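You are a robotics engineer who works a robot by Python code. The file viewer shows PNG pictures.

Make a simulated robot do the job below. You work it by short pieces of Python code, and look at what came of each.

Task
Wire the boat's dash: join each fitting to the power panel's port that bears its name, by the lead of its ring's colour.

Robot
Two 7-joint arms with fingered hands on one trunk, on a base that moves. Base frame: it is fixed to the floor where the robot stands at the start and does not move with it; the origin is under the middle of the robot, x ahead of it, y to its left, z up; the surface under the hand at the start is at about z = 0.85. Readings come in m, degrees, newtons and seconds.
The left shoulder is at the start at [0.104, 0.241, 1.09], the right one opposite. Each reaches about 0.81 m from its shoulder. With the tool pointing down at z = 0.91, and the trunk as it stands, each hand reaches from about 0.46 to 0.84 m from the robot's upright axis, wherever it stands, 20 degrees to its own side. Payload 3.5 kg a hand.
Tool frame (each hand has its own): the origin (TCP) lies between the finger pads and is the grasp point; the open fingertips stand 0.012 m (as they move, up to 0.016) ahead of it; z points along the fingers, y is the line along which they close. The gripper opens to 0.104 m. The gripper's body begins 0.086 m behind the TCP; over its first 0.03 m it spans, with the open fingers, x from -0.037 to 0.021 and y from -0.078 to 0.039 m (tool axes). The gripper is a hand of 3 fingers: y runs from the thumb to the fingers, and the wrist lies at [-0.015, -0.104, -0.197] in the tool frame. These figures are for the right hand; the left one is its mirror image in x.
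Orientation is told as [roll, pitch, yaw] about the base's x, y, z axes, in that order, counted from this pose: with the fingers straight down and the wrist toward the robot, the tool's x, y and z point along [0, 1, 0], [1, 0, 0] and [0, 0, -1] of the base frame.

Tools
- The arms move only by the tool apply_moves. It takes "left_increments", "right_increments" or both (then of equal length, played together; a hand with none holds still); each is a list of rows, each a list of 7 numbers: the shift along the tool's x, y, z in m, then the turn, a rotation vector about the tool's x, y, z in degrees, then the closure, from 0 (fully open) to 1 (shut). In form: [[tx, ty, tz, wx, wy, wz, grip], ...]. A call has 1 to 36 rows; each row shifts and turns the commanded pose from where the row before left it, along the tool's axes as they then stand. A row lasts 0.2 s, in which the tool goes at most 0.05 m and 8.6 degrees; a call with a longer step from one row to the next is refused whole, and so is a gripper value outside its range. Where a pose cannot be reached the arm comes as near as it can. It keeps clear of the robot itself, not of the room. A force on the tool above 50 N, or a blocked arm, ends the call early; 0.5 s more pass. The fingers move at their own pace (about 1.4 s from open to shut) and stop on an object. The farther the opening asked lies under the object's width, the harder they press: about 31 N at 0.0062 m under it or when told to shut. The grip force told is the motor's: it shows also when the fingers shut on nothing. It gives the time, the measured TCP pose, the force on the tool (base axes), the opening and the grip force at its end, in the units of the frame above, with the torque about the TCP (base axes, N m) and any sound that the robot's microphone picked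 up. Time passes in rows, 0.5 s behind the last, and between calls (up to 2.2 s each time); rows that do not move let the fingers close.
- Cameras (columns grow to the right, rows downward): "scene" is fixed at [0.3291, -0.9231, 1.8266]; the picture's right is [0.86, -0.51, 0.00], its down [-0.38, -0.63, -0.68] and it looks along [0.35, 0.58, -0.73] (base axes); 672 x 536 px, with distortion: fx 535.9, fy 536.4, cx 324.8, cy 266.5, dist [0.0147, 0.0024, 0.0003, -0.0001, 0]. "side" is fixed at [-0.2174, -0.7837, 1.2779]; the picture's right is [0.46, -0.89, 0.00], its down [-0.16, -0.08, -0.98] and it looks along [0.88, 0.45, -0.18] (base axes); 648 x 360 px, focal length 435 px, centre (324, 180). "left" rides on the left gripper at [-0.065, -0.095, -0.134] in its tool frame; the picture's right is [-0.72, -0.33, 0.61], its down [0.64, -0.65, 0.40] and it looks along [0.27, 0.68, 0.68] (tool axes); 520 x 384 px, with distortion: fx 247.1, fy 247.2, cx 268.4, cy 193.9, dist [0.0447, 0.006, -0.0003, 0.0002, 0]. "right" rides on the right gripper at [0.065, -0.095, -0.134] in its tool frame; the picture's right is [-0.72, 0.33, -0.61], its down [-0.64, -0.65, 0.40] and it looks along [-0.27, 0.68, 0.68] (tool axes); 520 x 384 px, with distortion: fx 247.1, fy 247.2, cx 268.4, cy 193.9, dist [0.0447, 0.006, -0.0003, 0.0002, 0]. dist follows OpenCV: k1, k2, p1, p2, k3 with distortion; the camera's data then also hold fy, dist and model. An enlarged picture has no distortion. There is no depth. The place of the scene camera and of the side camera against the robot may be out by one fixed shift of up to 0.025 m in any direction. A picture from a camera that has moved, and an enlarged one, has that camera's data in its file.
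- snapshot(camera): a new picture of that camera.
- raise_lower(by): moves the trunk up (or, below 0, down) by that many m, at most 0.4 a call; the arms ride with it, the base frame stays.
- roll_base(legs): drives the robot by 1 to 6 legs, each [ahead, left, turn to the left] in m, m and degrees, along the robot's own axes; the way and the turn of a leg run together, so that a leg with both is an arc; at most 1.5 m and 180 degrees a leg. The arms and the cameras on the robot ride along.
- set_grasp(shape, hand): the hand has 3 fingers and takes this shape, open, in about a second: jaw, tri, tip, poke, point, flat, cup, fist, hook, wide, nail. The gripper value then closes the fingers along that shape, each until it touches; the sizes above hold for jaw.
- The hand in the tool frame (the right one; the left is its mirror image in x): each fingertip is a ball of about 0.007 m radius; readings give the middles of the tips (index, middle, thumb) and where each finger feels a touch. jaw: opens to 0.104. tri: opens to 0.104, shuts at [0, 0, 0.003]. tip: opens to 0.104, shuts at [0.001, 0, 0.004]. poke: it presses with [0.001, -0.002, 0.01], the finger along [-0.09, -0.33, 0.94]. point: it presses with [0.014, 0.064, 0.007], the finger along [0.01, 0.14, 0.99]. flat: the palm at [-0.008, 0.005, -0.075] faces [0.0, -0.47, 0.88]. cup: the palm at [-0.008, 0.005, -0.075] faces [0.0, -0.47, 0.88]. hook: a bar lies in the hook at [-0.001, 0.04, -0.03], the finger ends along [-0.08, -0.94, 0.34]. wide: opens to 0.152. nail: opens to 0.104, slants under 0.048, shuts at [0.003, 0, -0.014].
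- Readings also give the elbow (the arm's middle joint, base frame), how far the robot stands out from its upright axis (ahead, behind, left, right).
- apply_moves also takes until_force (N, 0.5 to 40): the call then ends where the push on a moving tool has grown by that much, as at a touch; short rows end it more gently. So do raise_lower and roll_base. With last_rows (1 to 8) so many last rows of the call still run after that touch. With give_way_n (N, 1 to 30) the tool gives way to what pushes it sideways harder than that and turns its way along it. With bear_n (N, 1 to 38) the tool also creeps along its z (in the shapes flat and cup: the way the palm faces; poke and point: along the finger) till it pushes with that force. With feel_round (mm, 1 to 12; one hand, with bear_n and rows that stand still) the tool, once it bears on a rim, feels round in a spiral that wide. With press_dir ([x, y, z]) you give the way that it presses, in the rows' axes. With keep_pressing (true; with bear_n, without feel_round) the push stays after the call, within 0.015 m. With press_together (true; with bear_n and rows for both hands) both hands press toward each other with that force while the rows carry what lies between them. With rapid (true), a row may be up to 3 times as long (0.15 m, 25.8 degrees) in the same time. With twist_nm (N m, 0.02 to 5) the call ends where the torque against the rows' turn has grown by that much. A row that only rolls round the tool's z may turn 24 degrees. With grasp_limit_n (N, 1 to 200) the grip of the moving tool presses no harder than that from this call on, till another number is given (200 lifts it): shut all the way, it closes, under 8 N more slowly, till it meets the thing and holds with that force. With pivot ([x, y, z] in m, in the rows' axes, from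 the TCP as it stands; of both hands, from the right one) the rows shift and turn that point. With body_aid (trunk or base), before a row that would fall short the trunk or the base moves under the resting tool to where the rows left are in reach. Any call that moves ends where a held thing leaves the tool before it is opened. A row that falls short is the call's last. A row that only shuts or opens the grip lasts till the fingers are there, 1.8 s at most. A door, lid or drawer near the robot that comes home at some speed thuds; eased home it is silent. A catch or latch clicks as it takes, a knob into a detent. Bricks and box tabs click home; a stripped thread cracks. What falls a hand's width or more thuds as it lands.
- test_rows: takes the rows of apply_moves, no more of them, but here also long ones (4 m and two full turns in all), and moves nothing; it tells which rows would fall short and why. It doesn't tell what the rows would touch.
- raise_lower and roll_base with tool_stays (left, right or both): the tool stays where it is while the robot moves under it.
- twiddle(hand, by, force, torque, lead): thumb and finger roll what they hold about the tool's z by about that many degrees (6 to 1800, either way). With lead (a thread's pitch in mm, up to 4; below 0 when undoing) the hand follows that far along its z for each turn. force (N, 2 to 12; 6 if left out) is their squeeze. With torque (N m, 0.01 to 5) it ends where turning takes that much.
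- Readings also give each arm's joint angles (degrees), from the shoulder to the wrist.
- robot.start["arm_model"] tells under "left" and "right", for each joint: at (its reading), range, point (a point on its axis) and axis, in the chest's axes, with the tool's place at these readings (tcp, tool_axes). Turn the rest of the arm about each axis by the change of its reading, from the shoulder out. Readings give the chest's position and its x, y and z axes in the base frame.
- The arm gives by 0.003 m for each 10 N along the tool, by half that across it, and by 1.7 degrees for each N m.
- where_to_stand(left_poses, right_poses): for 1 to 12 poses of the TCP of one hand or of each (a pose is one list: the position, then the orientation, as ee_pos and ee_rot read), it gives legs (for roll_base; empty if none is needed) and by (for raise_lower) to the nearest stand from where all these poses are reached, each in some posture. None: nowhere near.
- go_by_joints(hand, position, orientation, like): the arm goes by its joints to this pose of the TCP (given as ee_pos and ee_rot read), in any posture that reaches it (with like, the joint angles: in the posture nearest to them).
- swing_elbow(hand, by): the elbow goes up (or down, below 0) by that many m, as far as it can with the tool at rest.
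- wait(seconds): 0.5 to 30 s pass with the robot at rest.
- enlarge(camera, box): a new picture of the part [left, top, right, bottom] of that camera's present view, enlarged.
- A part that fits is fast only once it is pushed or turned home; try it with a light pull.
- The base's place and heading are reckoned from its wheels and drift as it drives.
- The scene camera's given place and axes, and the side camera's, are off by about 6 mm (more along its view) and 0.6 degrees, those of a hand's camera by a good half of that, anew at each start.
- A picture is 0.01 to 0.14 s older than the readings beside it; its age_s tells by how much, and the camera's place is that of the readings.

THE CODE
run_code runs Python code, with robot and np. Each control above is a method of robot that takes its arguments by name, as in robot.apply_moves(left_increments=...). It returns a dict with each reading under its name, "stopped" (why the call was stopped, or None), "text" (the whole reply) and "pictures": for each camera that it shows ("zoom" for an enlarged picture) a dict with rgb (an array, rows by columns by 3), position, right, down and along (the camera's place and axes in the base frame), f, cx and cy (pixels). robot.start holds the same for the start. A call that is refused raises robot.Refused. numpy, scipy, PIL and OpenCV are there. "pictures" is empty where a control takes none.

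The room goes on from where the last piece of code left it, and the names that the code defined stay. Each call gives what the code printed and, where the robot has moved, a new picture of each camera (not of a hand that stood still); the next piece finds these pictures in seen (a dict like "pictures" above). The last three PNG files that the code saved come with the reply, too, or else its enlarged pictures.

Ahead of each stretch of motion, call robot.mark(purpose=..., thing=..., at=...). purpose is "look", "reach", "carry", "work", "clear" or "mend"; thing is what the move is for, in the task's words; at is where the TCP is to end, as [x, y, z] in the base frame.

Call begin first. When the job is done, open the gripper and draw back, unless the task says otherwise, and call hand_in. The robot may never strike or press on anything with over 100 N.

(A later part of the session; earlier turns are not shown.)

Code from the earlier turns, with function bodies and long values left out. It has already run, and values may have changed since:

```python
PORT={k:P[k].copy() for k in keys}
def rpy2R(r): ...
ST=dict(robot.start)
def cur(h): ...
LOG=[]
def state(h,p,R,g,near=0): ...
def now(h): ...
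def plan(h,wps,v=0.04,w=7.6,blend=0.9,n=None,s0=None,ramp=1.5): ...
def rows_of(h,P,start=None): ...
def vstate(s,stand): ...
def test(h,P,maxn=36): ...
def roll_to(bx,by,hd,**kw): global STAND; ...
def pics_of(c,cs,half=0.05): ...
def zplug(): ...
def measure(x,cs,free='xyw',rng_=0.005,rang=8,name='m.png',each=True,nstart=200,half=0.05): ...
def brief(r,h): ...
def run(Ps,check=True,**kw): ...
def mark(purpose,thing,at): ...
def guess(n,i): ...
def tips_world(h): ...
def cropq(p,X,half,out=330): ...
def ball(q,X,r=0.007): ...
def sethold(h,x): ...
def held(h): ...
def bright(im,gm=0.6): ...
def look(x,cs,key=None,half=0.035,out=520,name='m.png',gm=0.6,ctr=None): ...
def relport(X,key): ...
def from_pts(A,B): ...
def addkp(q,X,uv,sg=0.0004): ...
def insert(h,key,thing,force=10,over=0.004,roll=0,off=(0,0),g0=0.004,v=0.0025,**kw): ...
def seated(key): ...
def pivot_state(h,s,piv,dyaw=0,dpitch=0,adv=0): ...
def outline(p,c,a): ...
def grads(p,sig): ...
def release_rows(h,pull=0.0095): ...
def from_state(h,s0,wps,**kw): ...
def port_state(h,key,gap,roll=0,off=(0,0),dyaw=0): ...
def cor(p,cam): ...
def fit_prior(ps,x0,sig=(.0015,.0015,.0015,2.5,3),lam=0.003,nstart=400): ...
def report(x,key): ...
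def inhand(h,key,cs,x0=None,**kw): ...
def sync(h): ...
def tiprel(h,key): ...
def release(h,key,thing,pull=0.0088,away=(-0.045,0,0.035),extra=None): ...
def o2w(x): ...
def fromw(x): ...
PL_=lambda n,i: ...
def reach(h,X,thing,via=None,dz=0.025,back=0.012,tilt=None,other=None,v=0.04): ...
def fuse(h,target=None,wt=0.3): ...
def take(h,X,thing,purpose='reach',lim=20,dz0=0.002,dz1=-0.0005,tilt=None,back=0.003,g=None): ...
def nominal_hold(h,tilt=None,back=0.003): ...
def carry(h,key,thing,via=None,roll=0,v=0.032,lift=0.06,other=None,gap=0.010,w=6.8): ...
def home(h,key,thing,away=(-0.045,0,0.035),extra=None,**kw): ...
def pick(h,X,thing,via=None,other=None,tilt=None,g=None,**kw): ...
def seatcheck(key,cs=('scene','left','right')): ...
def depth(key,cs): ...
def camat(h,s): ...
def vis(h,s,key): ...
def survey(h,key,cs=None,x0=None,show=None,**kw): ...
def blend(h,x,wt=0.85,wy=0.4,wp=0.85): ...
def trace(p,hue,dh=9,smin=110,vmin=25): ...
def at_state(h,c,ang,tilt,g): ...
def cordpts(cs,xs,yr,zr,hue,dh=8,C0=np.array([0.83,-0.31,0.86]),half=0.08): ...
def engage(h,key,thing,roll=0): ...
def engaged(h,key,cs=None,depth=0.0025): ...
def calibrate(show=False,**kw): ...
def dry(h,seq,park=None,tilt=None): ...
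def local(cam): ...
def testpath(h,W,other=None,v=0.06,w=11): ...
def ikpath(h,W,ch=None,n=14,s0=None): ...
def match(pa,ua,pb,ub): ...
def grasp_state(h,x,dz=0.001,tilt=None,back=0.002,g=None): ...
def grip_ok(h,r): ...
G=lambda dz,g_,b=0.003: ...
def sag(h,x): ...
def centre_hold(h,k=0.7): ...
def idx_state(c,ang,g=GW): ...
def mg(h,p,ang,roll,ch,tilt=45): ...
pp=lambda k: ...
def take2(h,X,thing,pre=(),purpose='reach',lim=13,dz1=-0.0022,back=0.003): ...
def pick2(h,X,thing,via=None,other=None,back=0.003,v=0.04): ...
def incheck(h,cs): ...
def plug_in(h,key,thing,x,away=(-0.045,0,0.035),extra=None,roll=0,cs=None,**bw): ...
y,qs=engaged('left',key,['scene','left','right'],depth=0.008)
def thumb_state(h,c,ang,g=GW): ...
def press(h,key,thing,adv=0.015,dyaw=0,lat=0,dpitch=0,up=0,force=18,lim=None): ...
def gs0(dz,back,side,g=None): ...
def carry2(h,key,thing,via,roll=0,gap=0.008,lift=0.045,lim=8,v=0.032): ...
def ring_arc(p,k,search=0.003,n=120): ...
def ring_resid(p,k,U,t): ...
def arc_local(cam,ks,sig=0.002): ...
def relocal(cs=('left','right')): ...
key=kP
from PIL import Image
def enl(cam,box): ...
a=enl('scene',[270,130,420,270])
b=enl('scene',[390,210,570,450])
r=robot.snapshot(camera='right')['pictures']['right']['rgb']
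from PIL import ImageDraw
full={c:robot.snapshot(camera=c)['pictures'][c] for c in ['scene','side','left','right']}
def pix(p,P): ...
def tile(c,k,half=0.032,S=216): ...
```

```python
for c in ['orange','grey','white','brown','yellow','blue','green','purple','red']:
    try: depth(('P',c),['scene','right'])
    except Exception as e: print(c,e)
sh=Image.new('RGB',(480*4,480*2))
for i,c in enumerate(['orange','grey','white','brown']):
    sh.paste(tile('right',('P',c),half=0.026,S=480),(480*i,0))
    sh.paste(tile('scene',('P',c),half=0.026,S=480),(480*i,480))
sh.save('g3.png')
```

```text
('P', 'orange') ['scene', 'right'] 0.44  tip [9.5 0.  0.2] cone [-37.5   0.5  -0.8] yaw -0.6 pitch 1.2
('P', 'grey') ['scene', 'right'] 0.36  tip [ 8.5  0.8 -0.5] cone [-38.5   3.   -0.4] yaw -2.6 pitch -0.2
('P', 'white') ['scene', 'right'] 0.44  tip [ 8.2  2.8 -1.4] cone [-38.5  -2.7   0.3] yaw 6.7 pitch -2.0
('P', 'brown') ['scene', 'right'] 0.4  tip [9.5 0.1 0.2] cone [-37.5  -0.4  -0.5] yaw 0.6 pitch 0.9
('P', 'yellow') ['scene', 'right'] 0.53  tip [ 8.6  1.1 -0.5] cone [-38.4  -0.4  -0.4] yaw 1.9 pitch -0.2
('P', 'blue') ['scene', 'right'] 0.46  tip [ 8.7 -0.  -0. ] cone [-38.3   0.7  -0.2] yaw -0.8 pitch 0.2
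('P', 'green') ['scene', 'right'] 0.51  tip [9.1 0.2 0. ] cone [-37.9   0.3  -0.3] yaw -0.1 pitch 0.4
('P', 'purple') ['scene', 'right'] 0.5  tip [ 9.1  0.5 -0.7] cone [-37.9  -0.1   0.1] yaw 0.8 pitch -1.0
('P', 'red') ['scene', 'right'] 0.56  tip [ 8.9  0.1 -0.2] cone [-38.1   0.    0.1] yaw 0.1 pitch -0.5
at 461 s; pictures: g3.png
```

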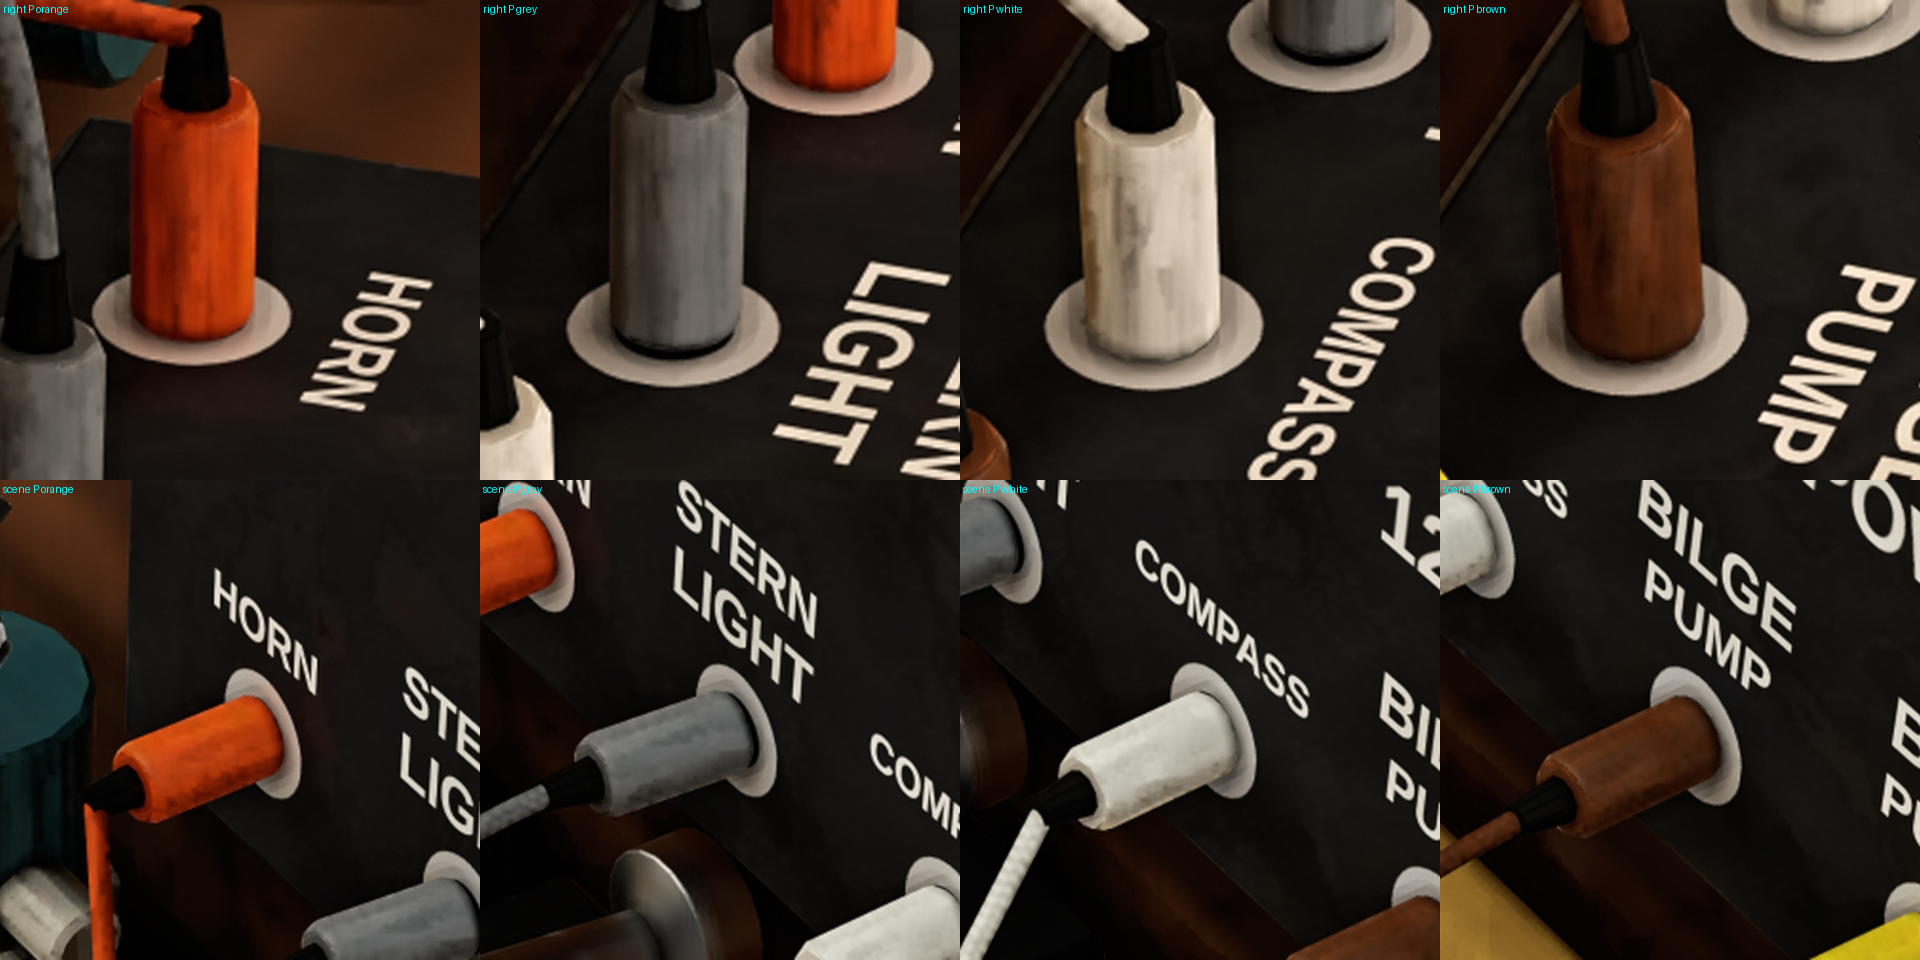

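```python
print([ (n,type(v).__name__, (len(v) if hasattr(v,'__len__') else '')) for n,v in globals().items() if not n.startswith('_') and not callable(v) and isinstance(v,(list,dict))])
try:
    print('y',y); print(report(y,('P','yellow')))
except Exception as e: print(e)
import dis
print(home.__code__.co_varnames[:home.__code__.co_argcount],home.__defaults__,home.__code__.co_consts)
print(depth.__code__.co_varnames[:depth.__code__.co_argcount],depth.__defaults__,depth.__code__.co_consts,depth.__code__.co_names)
sh=Image.new('RGB',(480*4,480*2))
for i,(c,k) in enumerate([('left',('P','grey')),('left',('P','white')),('left',('P','yellow')),('left',('P','brown')),('right',('F','grey')),('right',('F','purple')),('left',('F','white')),('left',('F','green'))]):
    sh.paste(tile(c,k,half=0.026,S=480),(480*(i%4),480*(i//4)))
sh.save('g4.png')
```

```text
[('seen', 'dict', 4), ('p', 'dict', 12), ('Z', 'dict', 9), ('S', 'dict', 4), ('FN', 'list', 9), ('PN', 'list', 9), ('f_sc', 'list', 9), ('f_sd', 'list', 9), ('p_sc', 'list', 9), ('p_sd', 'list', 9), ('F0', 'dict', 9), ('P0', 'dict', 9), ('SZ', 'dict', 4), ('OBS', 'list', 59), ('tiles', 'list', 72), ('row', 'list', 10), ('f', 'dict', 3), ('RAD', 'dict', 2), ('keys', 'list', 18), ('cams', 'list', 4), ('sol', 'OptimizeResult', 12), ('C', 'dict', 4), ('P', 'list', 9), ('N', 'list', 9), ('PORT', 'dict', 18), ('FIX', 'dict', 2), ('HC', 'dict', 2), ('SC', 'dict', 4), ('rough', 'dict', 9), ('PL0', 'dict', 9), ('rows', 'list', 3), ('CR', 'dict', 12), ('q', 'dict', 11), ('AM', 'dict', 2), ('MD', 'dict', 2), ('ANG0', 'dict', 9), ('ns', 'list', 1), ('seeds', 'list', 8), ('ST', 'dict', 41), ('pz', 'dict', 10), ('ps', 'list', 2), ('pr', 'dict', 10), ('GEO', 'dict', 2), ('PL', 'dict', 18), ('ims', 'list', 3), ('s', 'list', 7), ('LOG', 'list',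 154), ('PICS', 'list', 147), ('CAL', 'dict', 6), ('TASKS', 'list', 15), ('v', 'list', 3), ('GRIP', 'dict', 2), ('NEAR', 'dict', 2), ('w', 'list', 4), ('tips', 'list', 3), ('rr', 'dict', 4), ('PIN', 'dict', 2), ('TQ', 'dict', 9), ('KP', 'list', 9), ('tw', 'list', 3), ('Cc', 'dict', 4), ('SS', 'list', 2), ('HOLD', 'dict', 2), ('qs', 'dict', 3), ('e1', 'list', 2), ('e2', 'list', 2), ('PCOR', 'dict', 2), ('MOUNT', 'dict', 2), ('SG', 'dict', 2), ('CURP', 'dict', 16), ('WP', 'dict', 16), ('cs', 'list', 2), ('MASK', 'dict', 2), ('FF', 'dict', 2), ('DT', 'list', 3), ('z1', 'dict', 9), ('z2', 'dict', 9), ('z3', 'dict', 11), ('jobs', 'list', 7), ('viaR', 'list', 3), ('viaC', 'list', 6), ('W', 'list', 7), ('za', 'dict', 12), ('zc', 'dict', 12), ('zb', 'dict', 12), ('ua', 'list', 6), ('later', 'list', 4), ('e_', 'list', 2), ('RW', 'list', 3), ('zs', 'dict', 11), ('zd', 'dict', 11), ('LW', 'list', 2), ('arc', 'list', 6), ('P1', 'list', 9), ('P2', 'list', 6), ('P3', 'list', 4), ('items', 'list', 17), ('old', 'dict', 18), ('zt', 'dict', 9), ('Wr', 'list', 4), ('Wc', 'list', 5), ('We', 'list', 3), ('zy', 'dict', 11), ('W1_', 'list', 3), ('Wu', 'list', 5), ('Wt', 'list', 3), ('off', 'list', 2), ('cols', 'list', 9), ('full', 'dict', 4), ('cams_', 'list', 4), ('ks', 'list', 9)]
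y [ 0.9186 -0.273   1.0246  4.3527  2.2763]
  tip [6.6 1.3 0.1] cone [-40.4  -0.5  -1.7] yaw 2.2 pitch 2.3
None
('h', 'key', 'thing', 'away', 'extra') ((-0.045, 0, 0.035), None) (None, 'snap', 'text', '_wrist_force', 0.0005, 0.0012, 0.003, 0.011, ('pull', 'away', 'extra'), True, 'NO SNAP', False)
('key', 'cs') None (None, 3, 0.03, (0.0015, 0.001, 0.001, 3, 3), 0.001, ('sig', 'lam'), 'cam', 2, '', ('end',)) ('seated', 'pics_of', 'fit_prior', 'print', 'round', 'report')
at 461 s; pictures: g4.png
```

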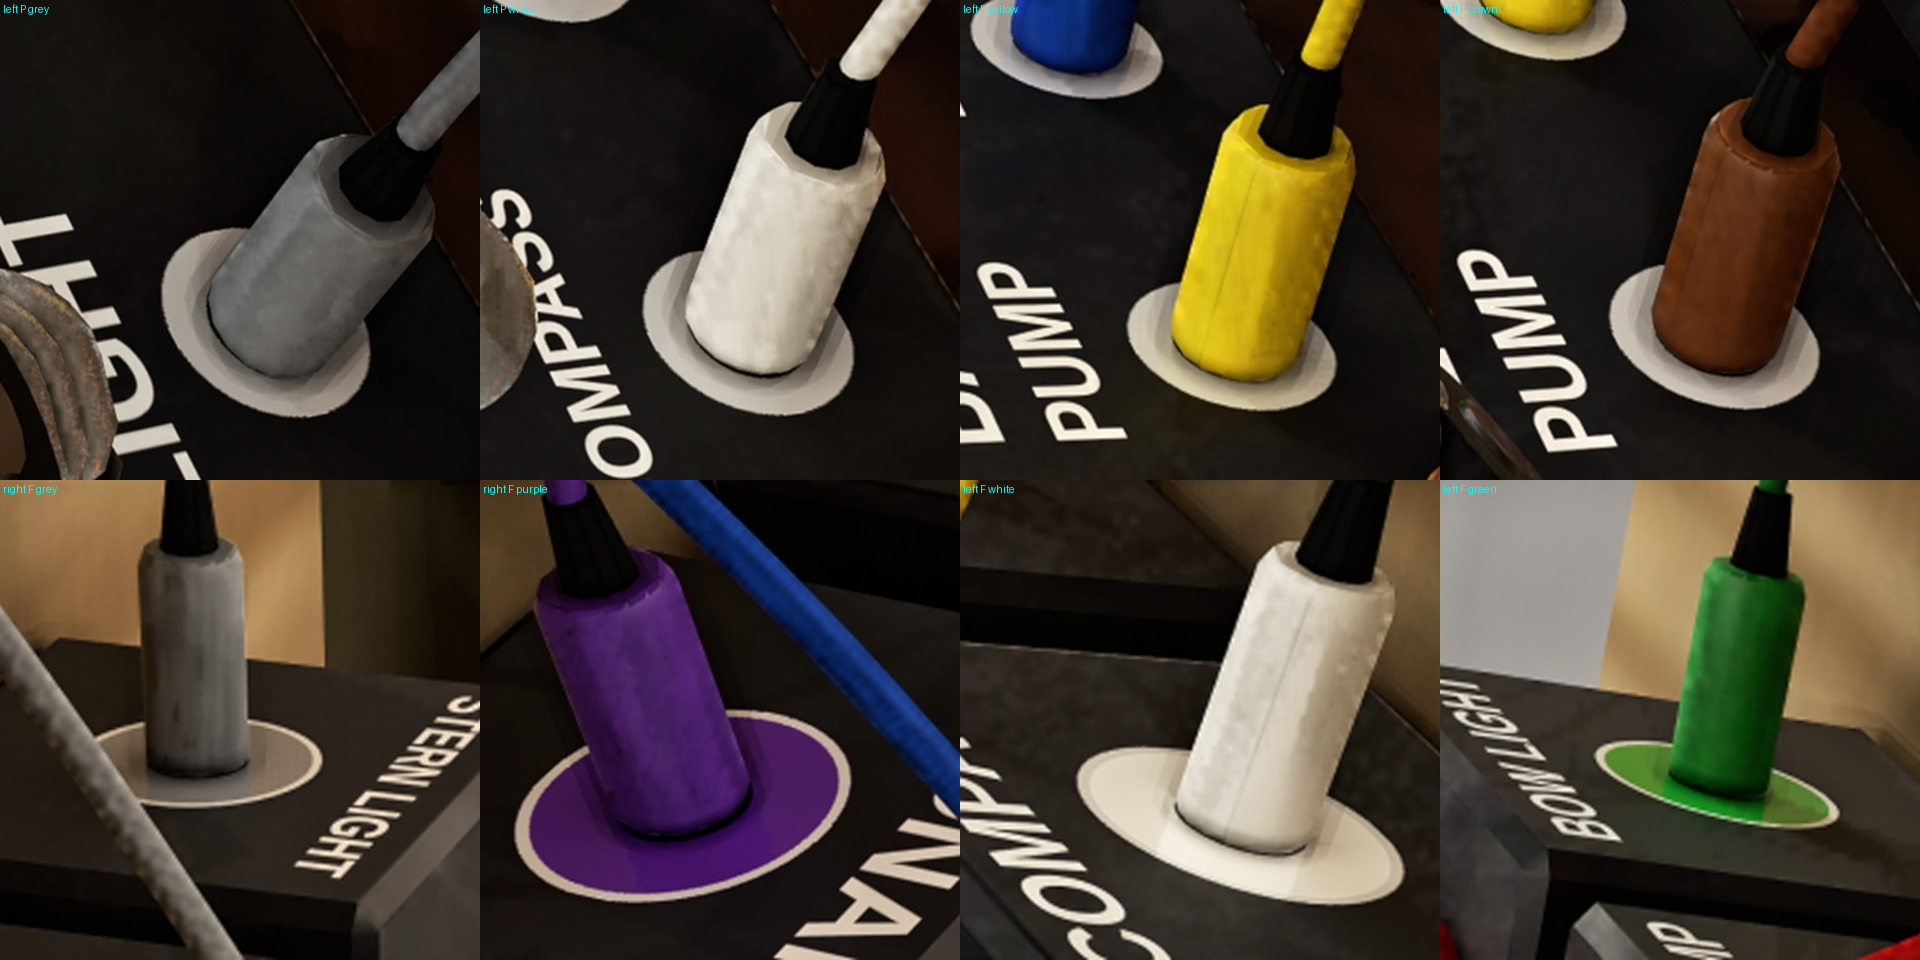

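```python
import re
snd=[]
for r in LOG:
    t=r['text'] if isinstance(r,dict) and 'text' in r else str(r)
    for m in re.findall(r'heard[^\n]*',t): snd.append(m[:60])
from collections import Counter
print(Counter(snd))
print(state('left'),state('right'))
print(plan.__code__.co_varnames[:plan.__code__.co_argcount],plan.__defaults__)
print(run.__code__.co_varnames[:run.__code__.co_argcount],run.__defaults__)
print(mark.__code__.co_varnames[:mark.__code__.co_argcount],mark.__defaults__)
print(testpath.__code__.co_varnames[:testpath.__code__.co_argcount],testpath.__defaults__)
print({k:v for k,v in ST.items() if k!='pictures' and k!='text'})
```

```text
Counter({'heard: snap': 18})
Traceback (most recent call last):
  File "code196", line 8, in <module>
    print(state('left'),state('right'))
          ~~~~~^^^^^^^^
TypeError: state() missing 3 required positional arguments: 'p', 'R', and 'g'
at 461 s; pictures: none, as the robot has not moved
```

```python
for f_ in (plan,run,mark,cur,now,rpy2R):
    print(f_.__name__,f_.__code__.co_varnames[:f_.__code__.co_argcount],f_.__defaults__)
print({k:v for k,v in ST.items() if k not in('pictures','text') and ('ee' in k or 'open' in k)})
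print(cur('left'),cur('right'))
```

```text
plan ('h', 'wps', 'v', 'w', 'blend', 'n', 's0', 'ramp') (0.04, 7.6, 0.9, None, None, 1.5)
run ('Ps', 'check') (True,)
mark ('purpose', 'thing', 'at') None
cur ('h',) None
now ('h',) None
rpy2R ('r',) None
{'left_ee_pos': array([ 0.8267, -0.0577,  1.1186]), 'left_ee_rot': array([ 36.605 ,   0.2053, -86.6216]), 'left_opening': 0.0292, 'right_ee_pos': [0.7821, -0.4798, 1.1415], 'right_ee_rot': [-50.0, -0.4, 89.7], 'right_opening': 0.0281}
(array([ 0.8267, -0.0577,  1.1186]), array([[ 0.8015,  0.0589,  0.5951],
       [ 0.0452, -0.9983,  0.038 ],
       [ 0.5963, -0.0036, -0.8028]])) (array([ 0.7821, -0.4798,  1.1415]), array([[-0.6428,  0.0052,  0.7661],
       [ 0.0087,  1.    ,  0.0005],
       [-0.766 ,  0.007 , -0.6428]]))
at 461 s; pictures: none, as the robot has not moved
```

```python
D={'left':np.array([-0.06,0.02,0.05]),'right':np.array([-0.05,-0.02,0.05])}
wts=np.array([.1,.2,.25,.25,.15,.05]); gs=np.linspace(.73,0,7)[1:]
RR={}
for h in D:
    p_,R_=cur(h)
    RR[h]=[[*map(float,R_.T@D[h]*w_),0,0,0,float(g_)] for w_,g_ in zip(wts,gs)]
t=robot.test_rows(left_increments=RR['left'],right_increments=RR['right'])
print(t['text'])
```

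```text
every row is in reach
left fingertips at the last pose, as now bent (base frame): [[0.771, -0.06, 1.165], [0.747, -0.036, 1.212], [0.768, -0.017, 1.166]]
right fingertips at the last pose, as now bent (base frame): [[0.734, -0.479, 1.189], [0.701, -0.504, 1.229], [0.733, -0.522, 1.189]]
at 461 s; pictures: scene, side
```

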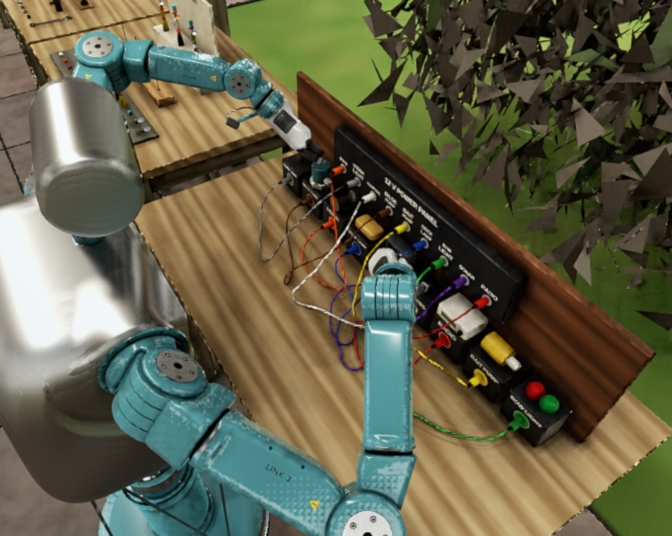

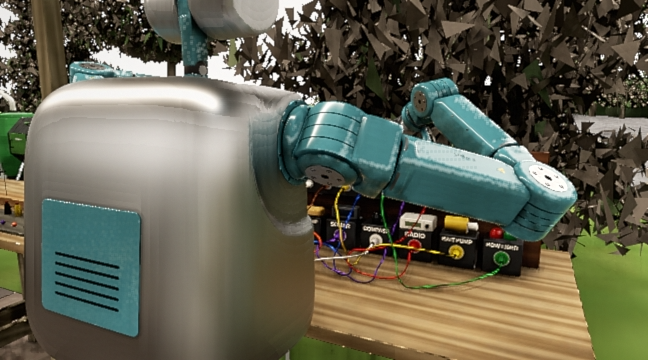

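```python
robot.mark(purpose='clear',thing="boat's dash",at=[float(v) for v in cur('left')[0]+D['left']])
r=robot.apply_moves(left_increments=RR['left'],right_increments=RR['right'])
print(r['stopped'],r['left_ee_pos'],r['right_ee_pos'],r['left_opening'],r['right_opening'],re.findall(r'heard[^\n]*',r['text']))
full={c:robot.snapshot(camera=c)['pictures'][c] for c in ['scene','side','left','right']}
for nm,side,cams_ in [('g1.png','P',['scene','right']),('g2.png','F',['scene','right'])]:
    ks=[k for k in PORT if k[0]==side]
    sh=Image.new('RGB',(216*9,216*len(cams_)))
    for j,c in enumerate(cams_):
        for i,k in enumerate(ks):
            sh.paste(tile(c,k),(216*i,216*j))
    sh.save(nm)
```

```text
None [0.7682, -0.0378, 1.1697] [0.7303, -0.4989, 1.1919] 0.0911 0.0902 []
at 464 s; pictures: scene, right, left, side, g1.png, g2.png
```

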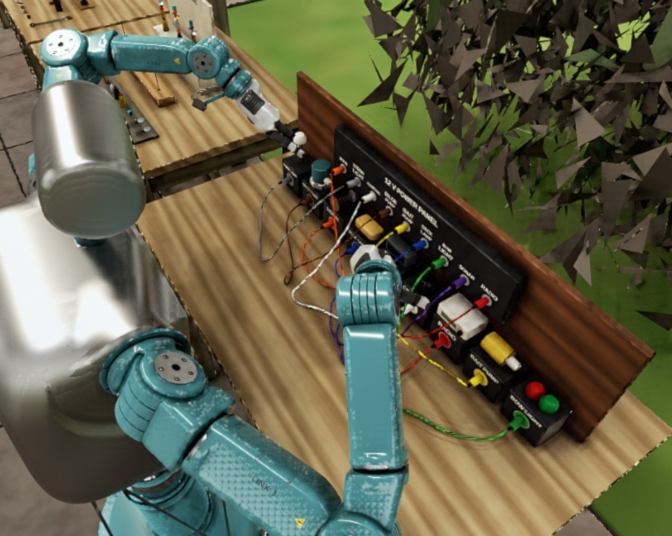

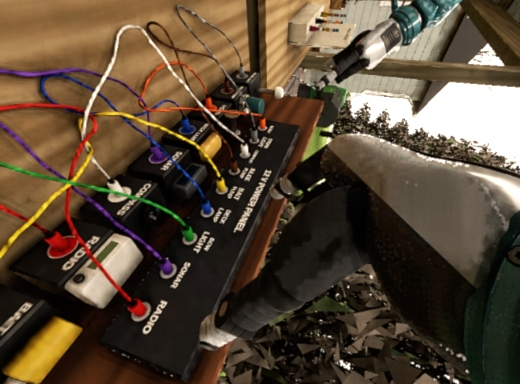

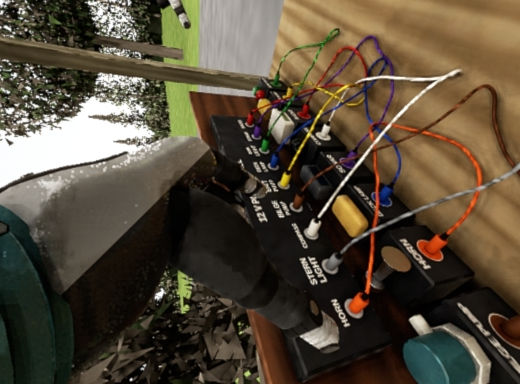

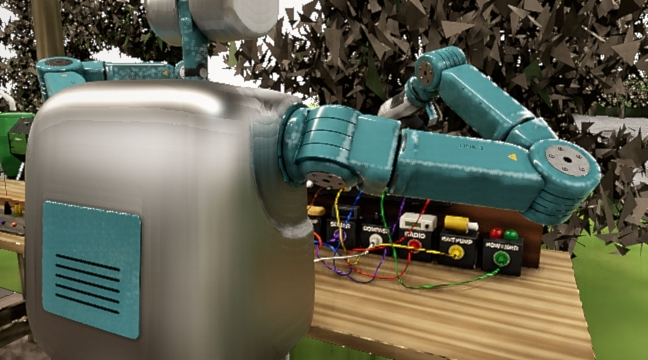

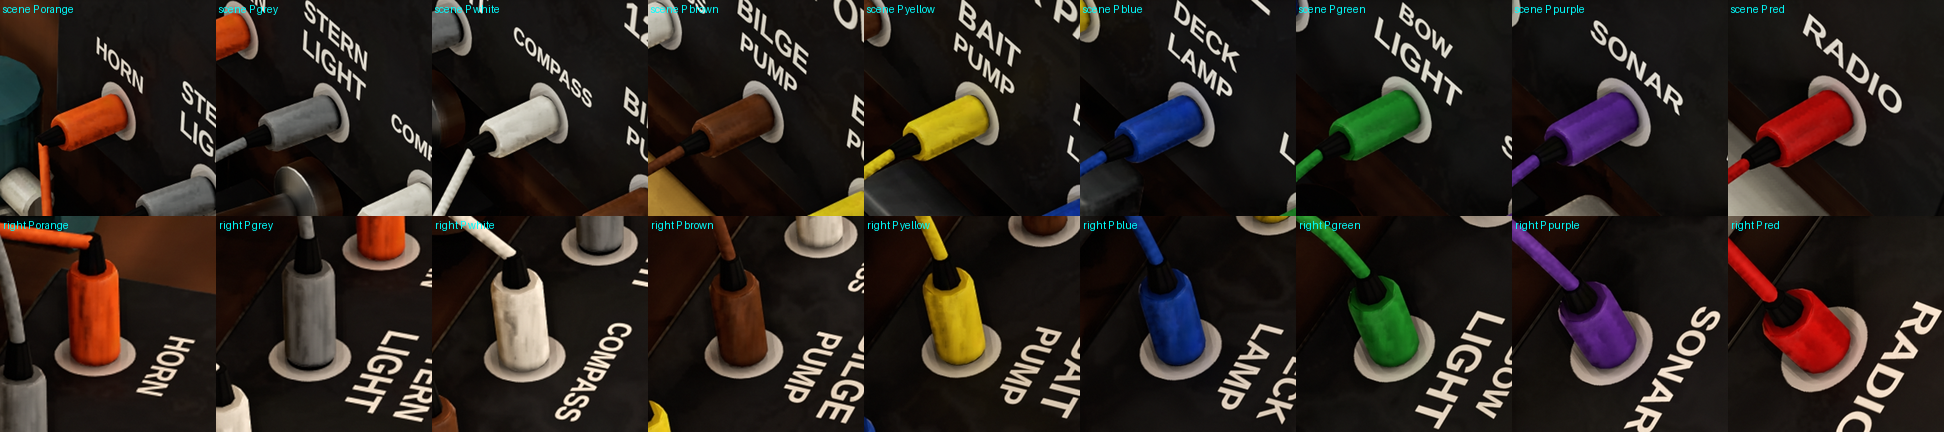

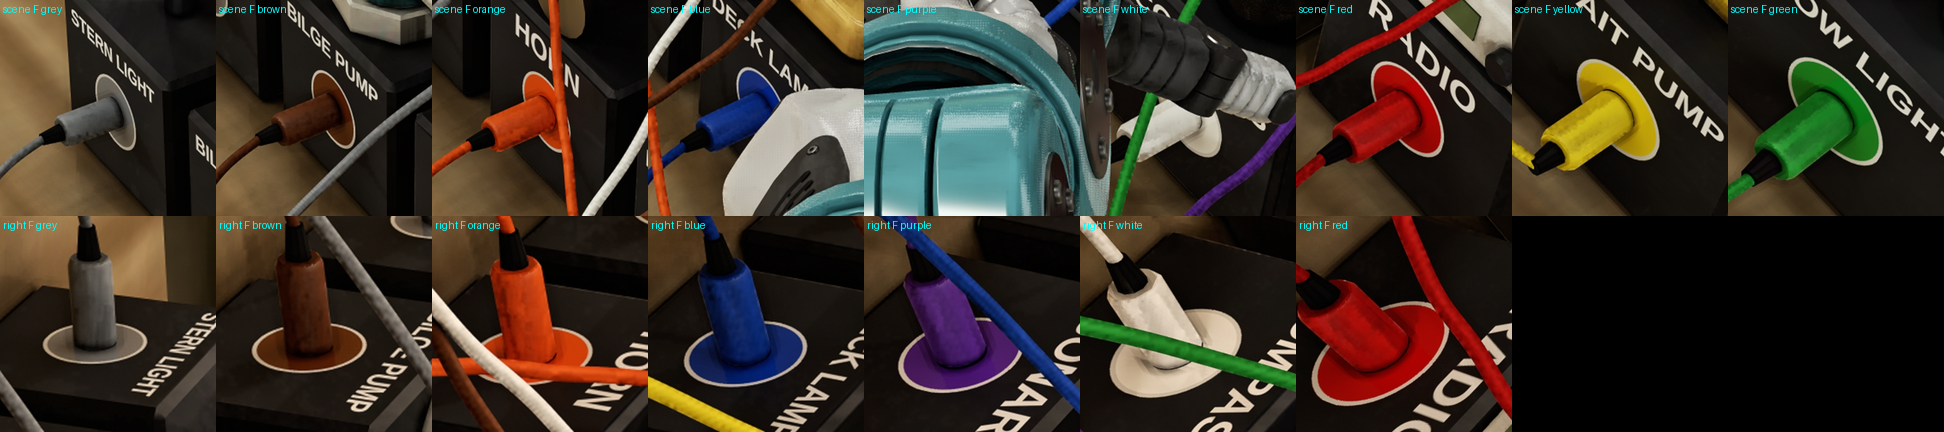

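Request:
hand_in()

```text
Handed in.
```

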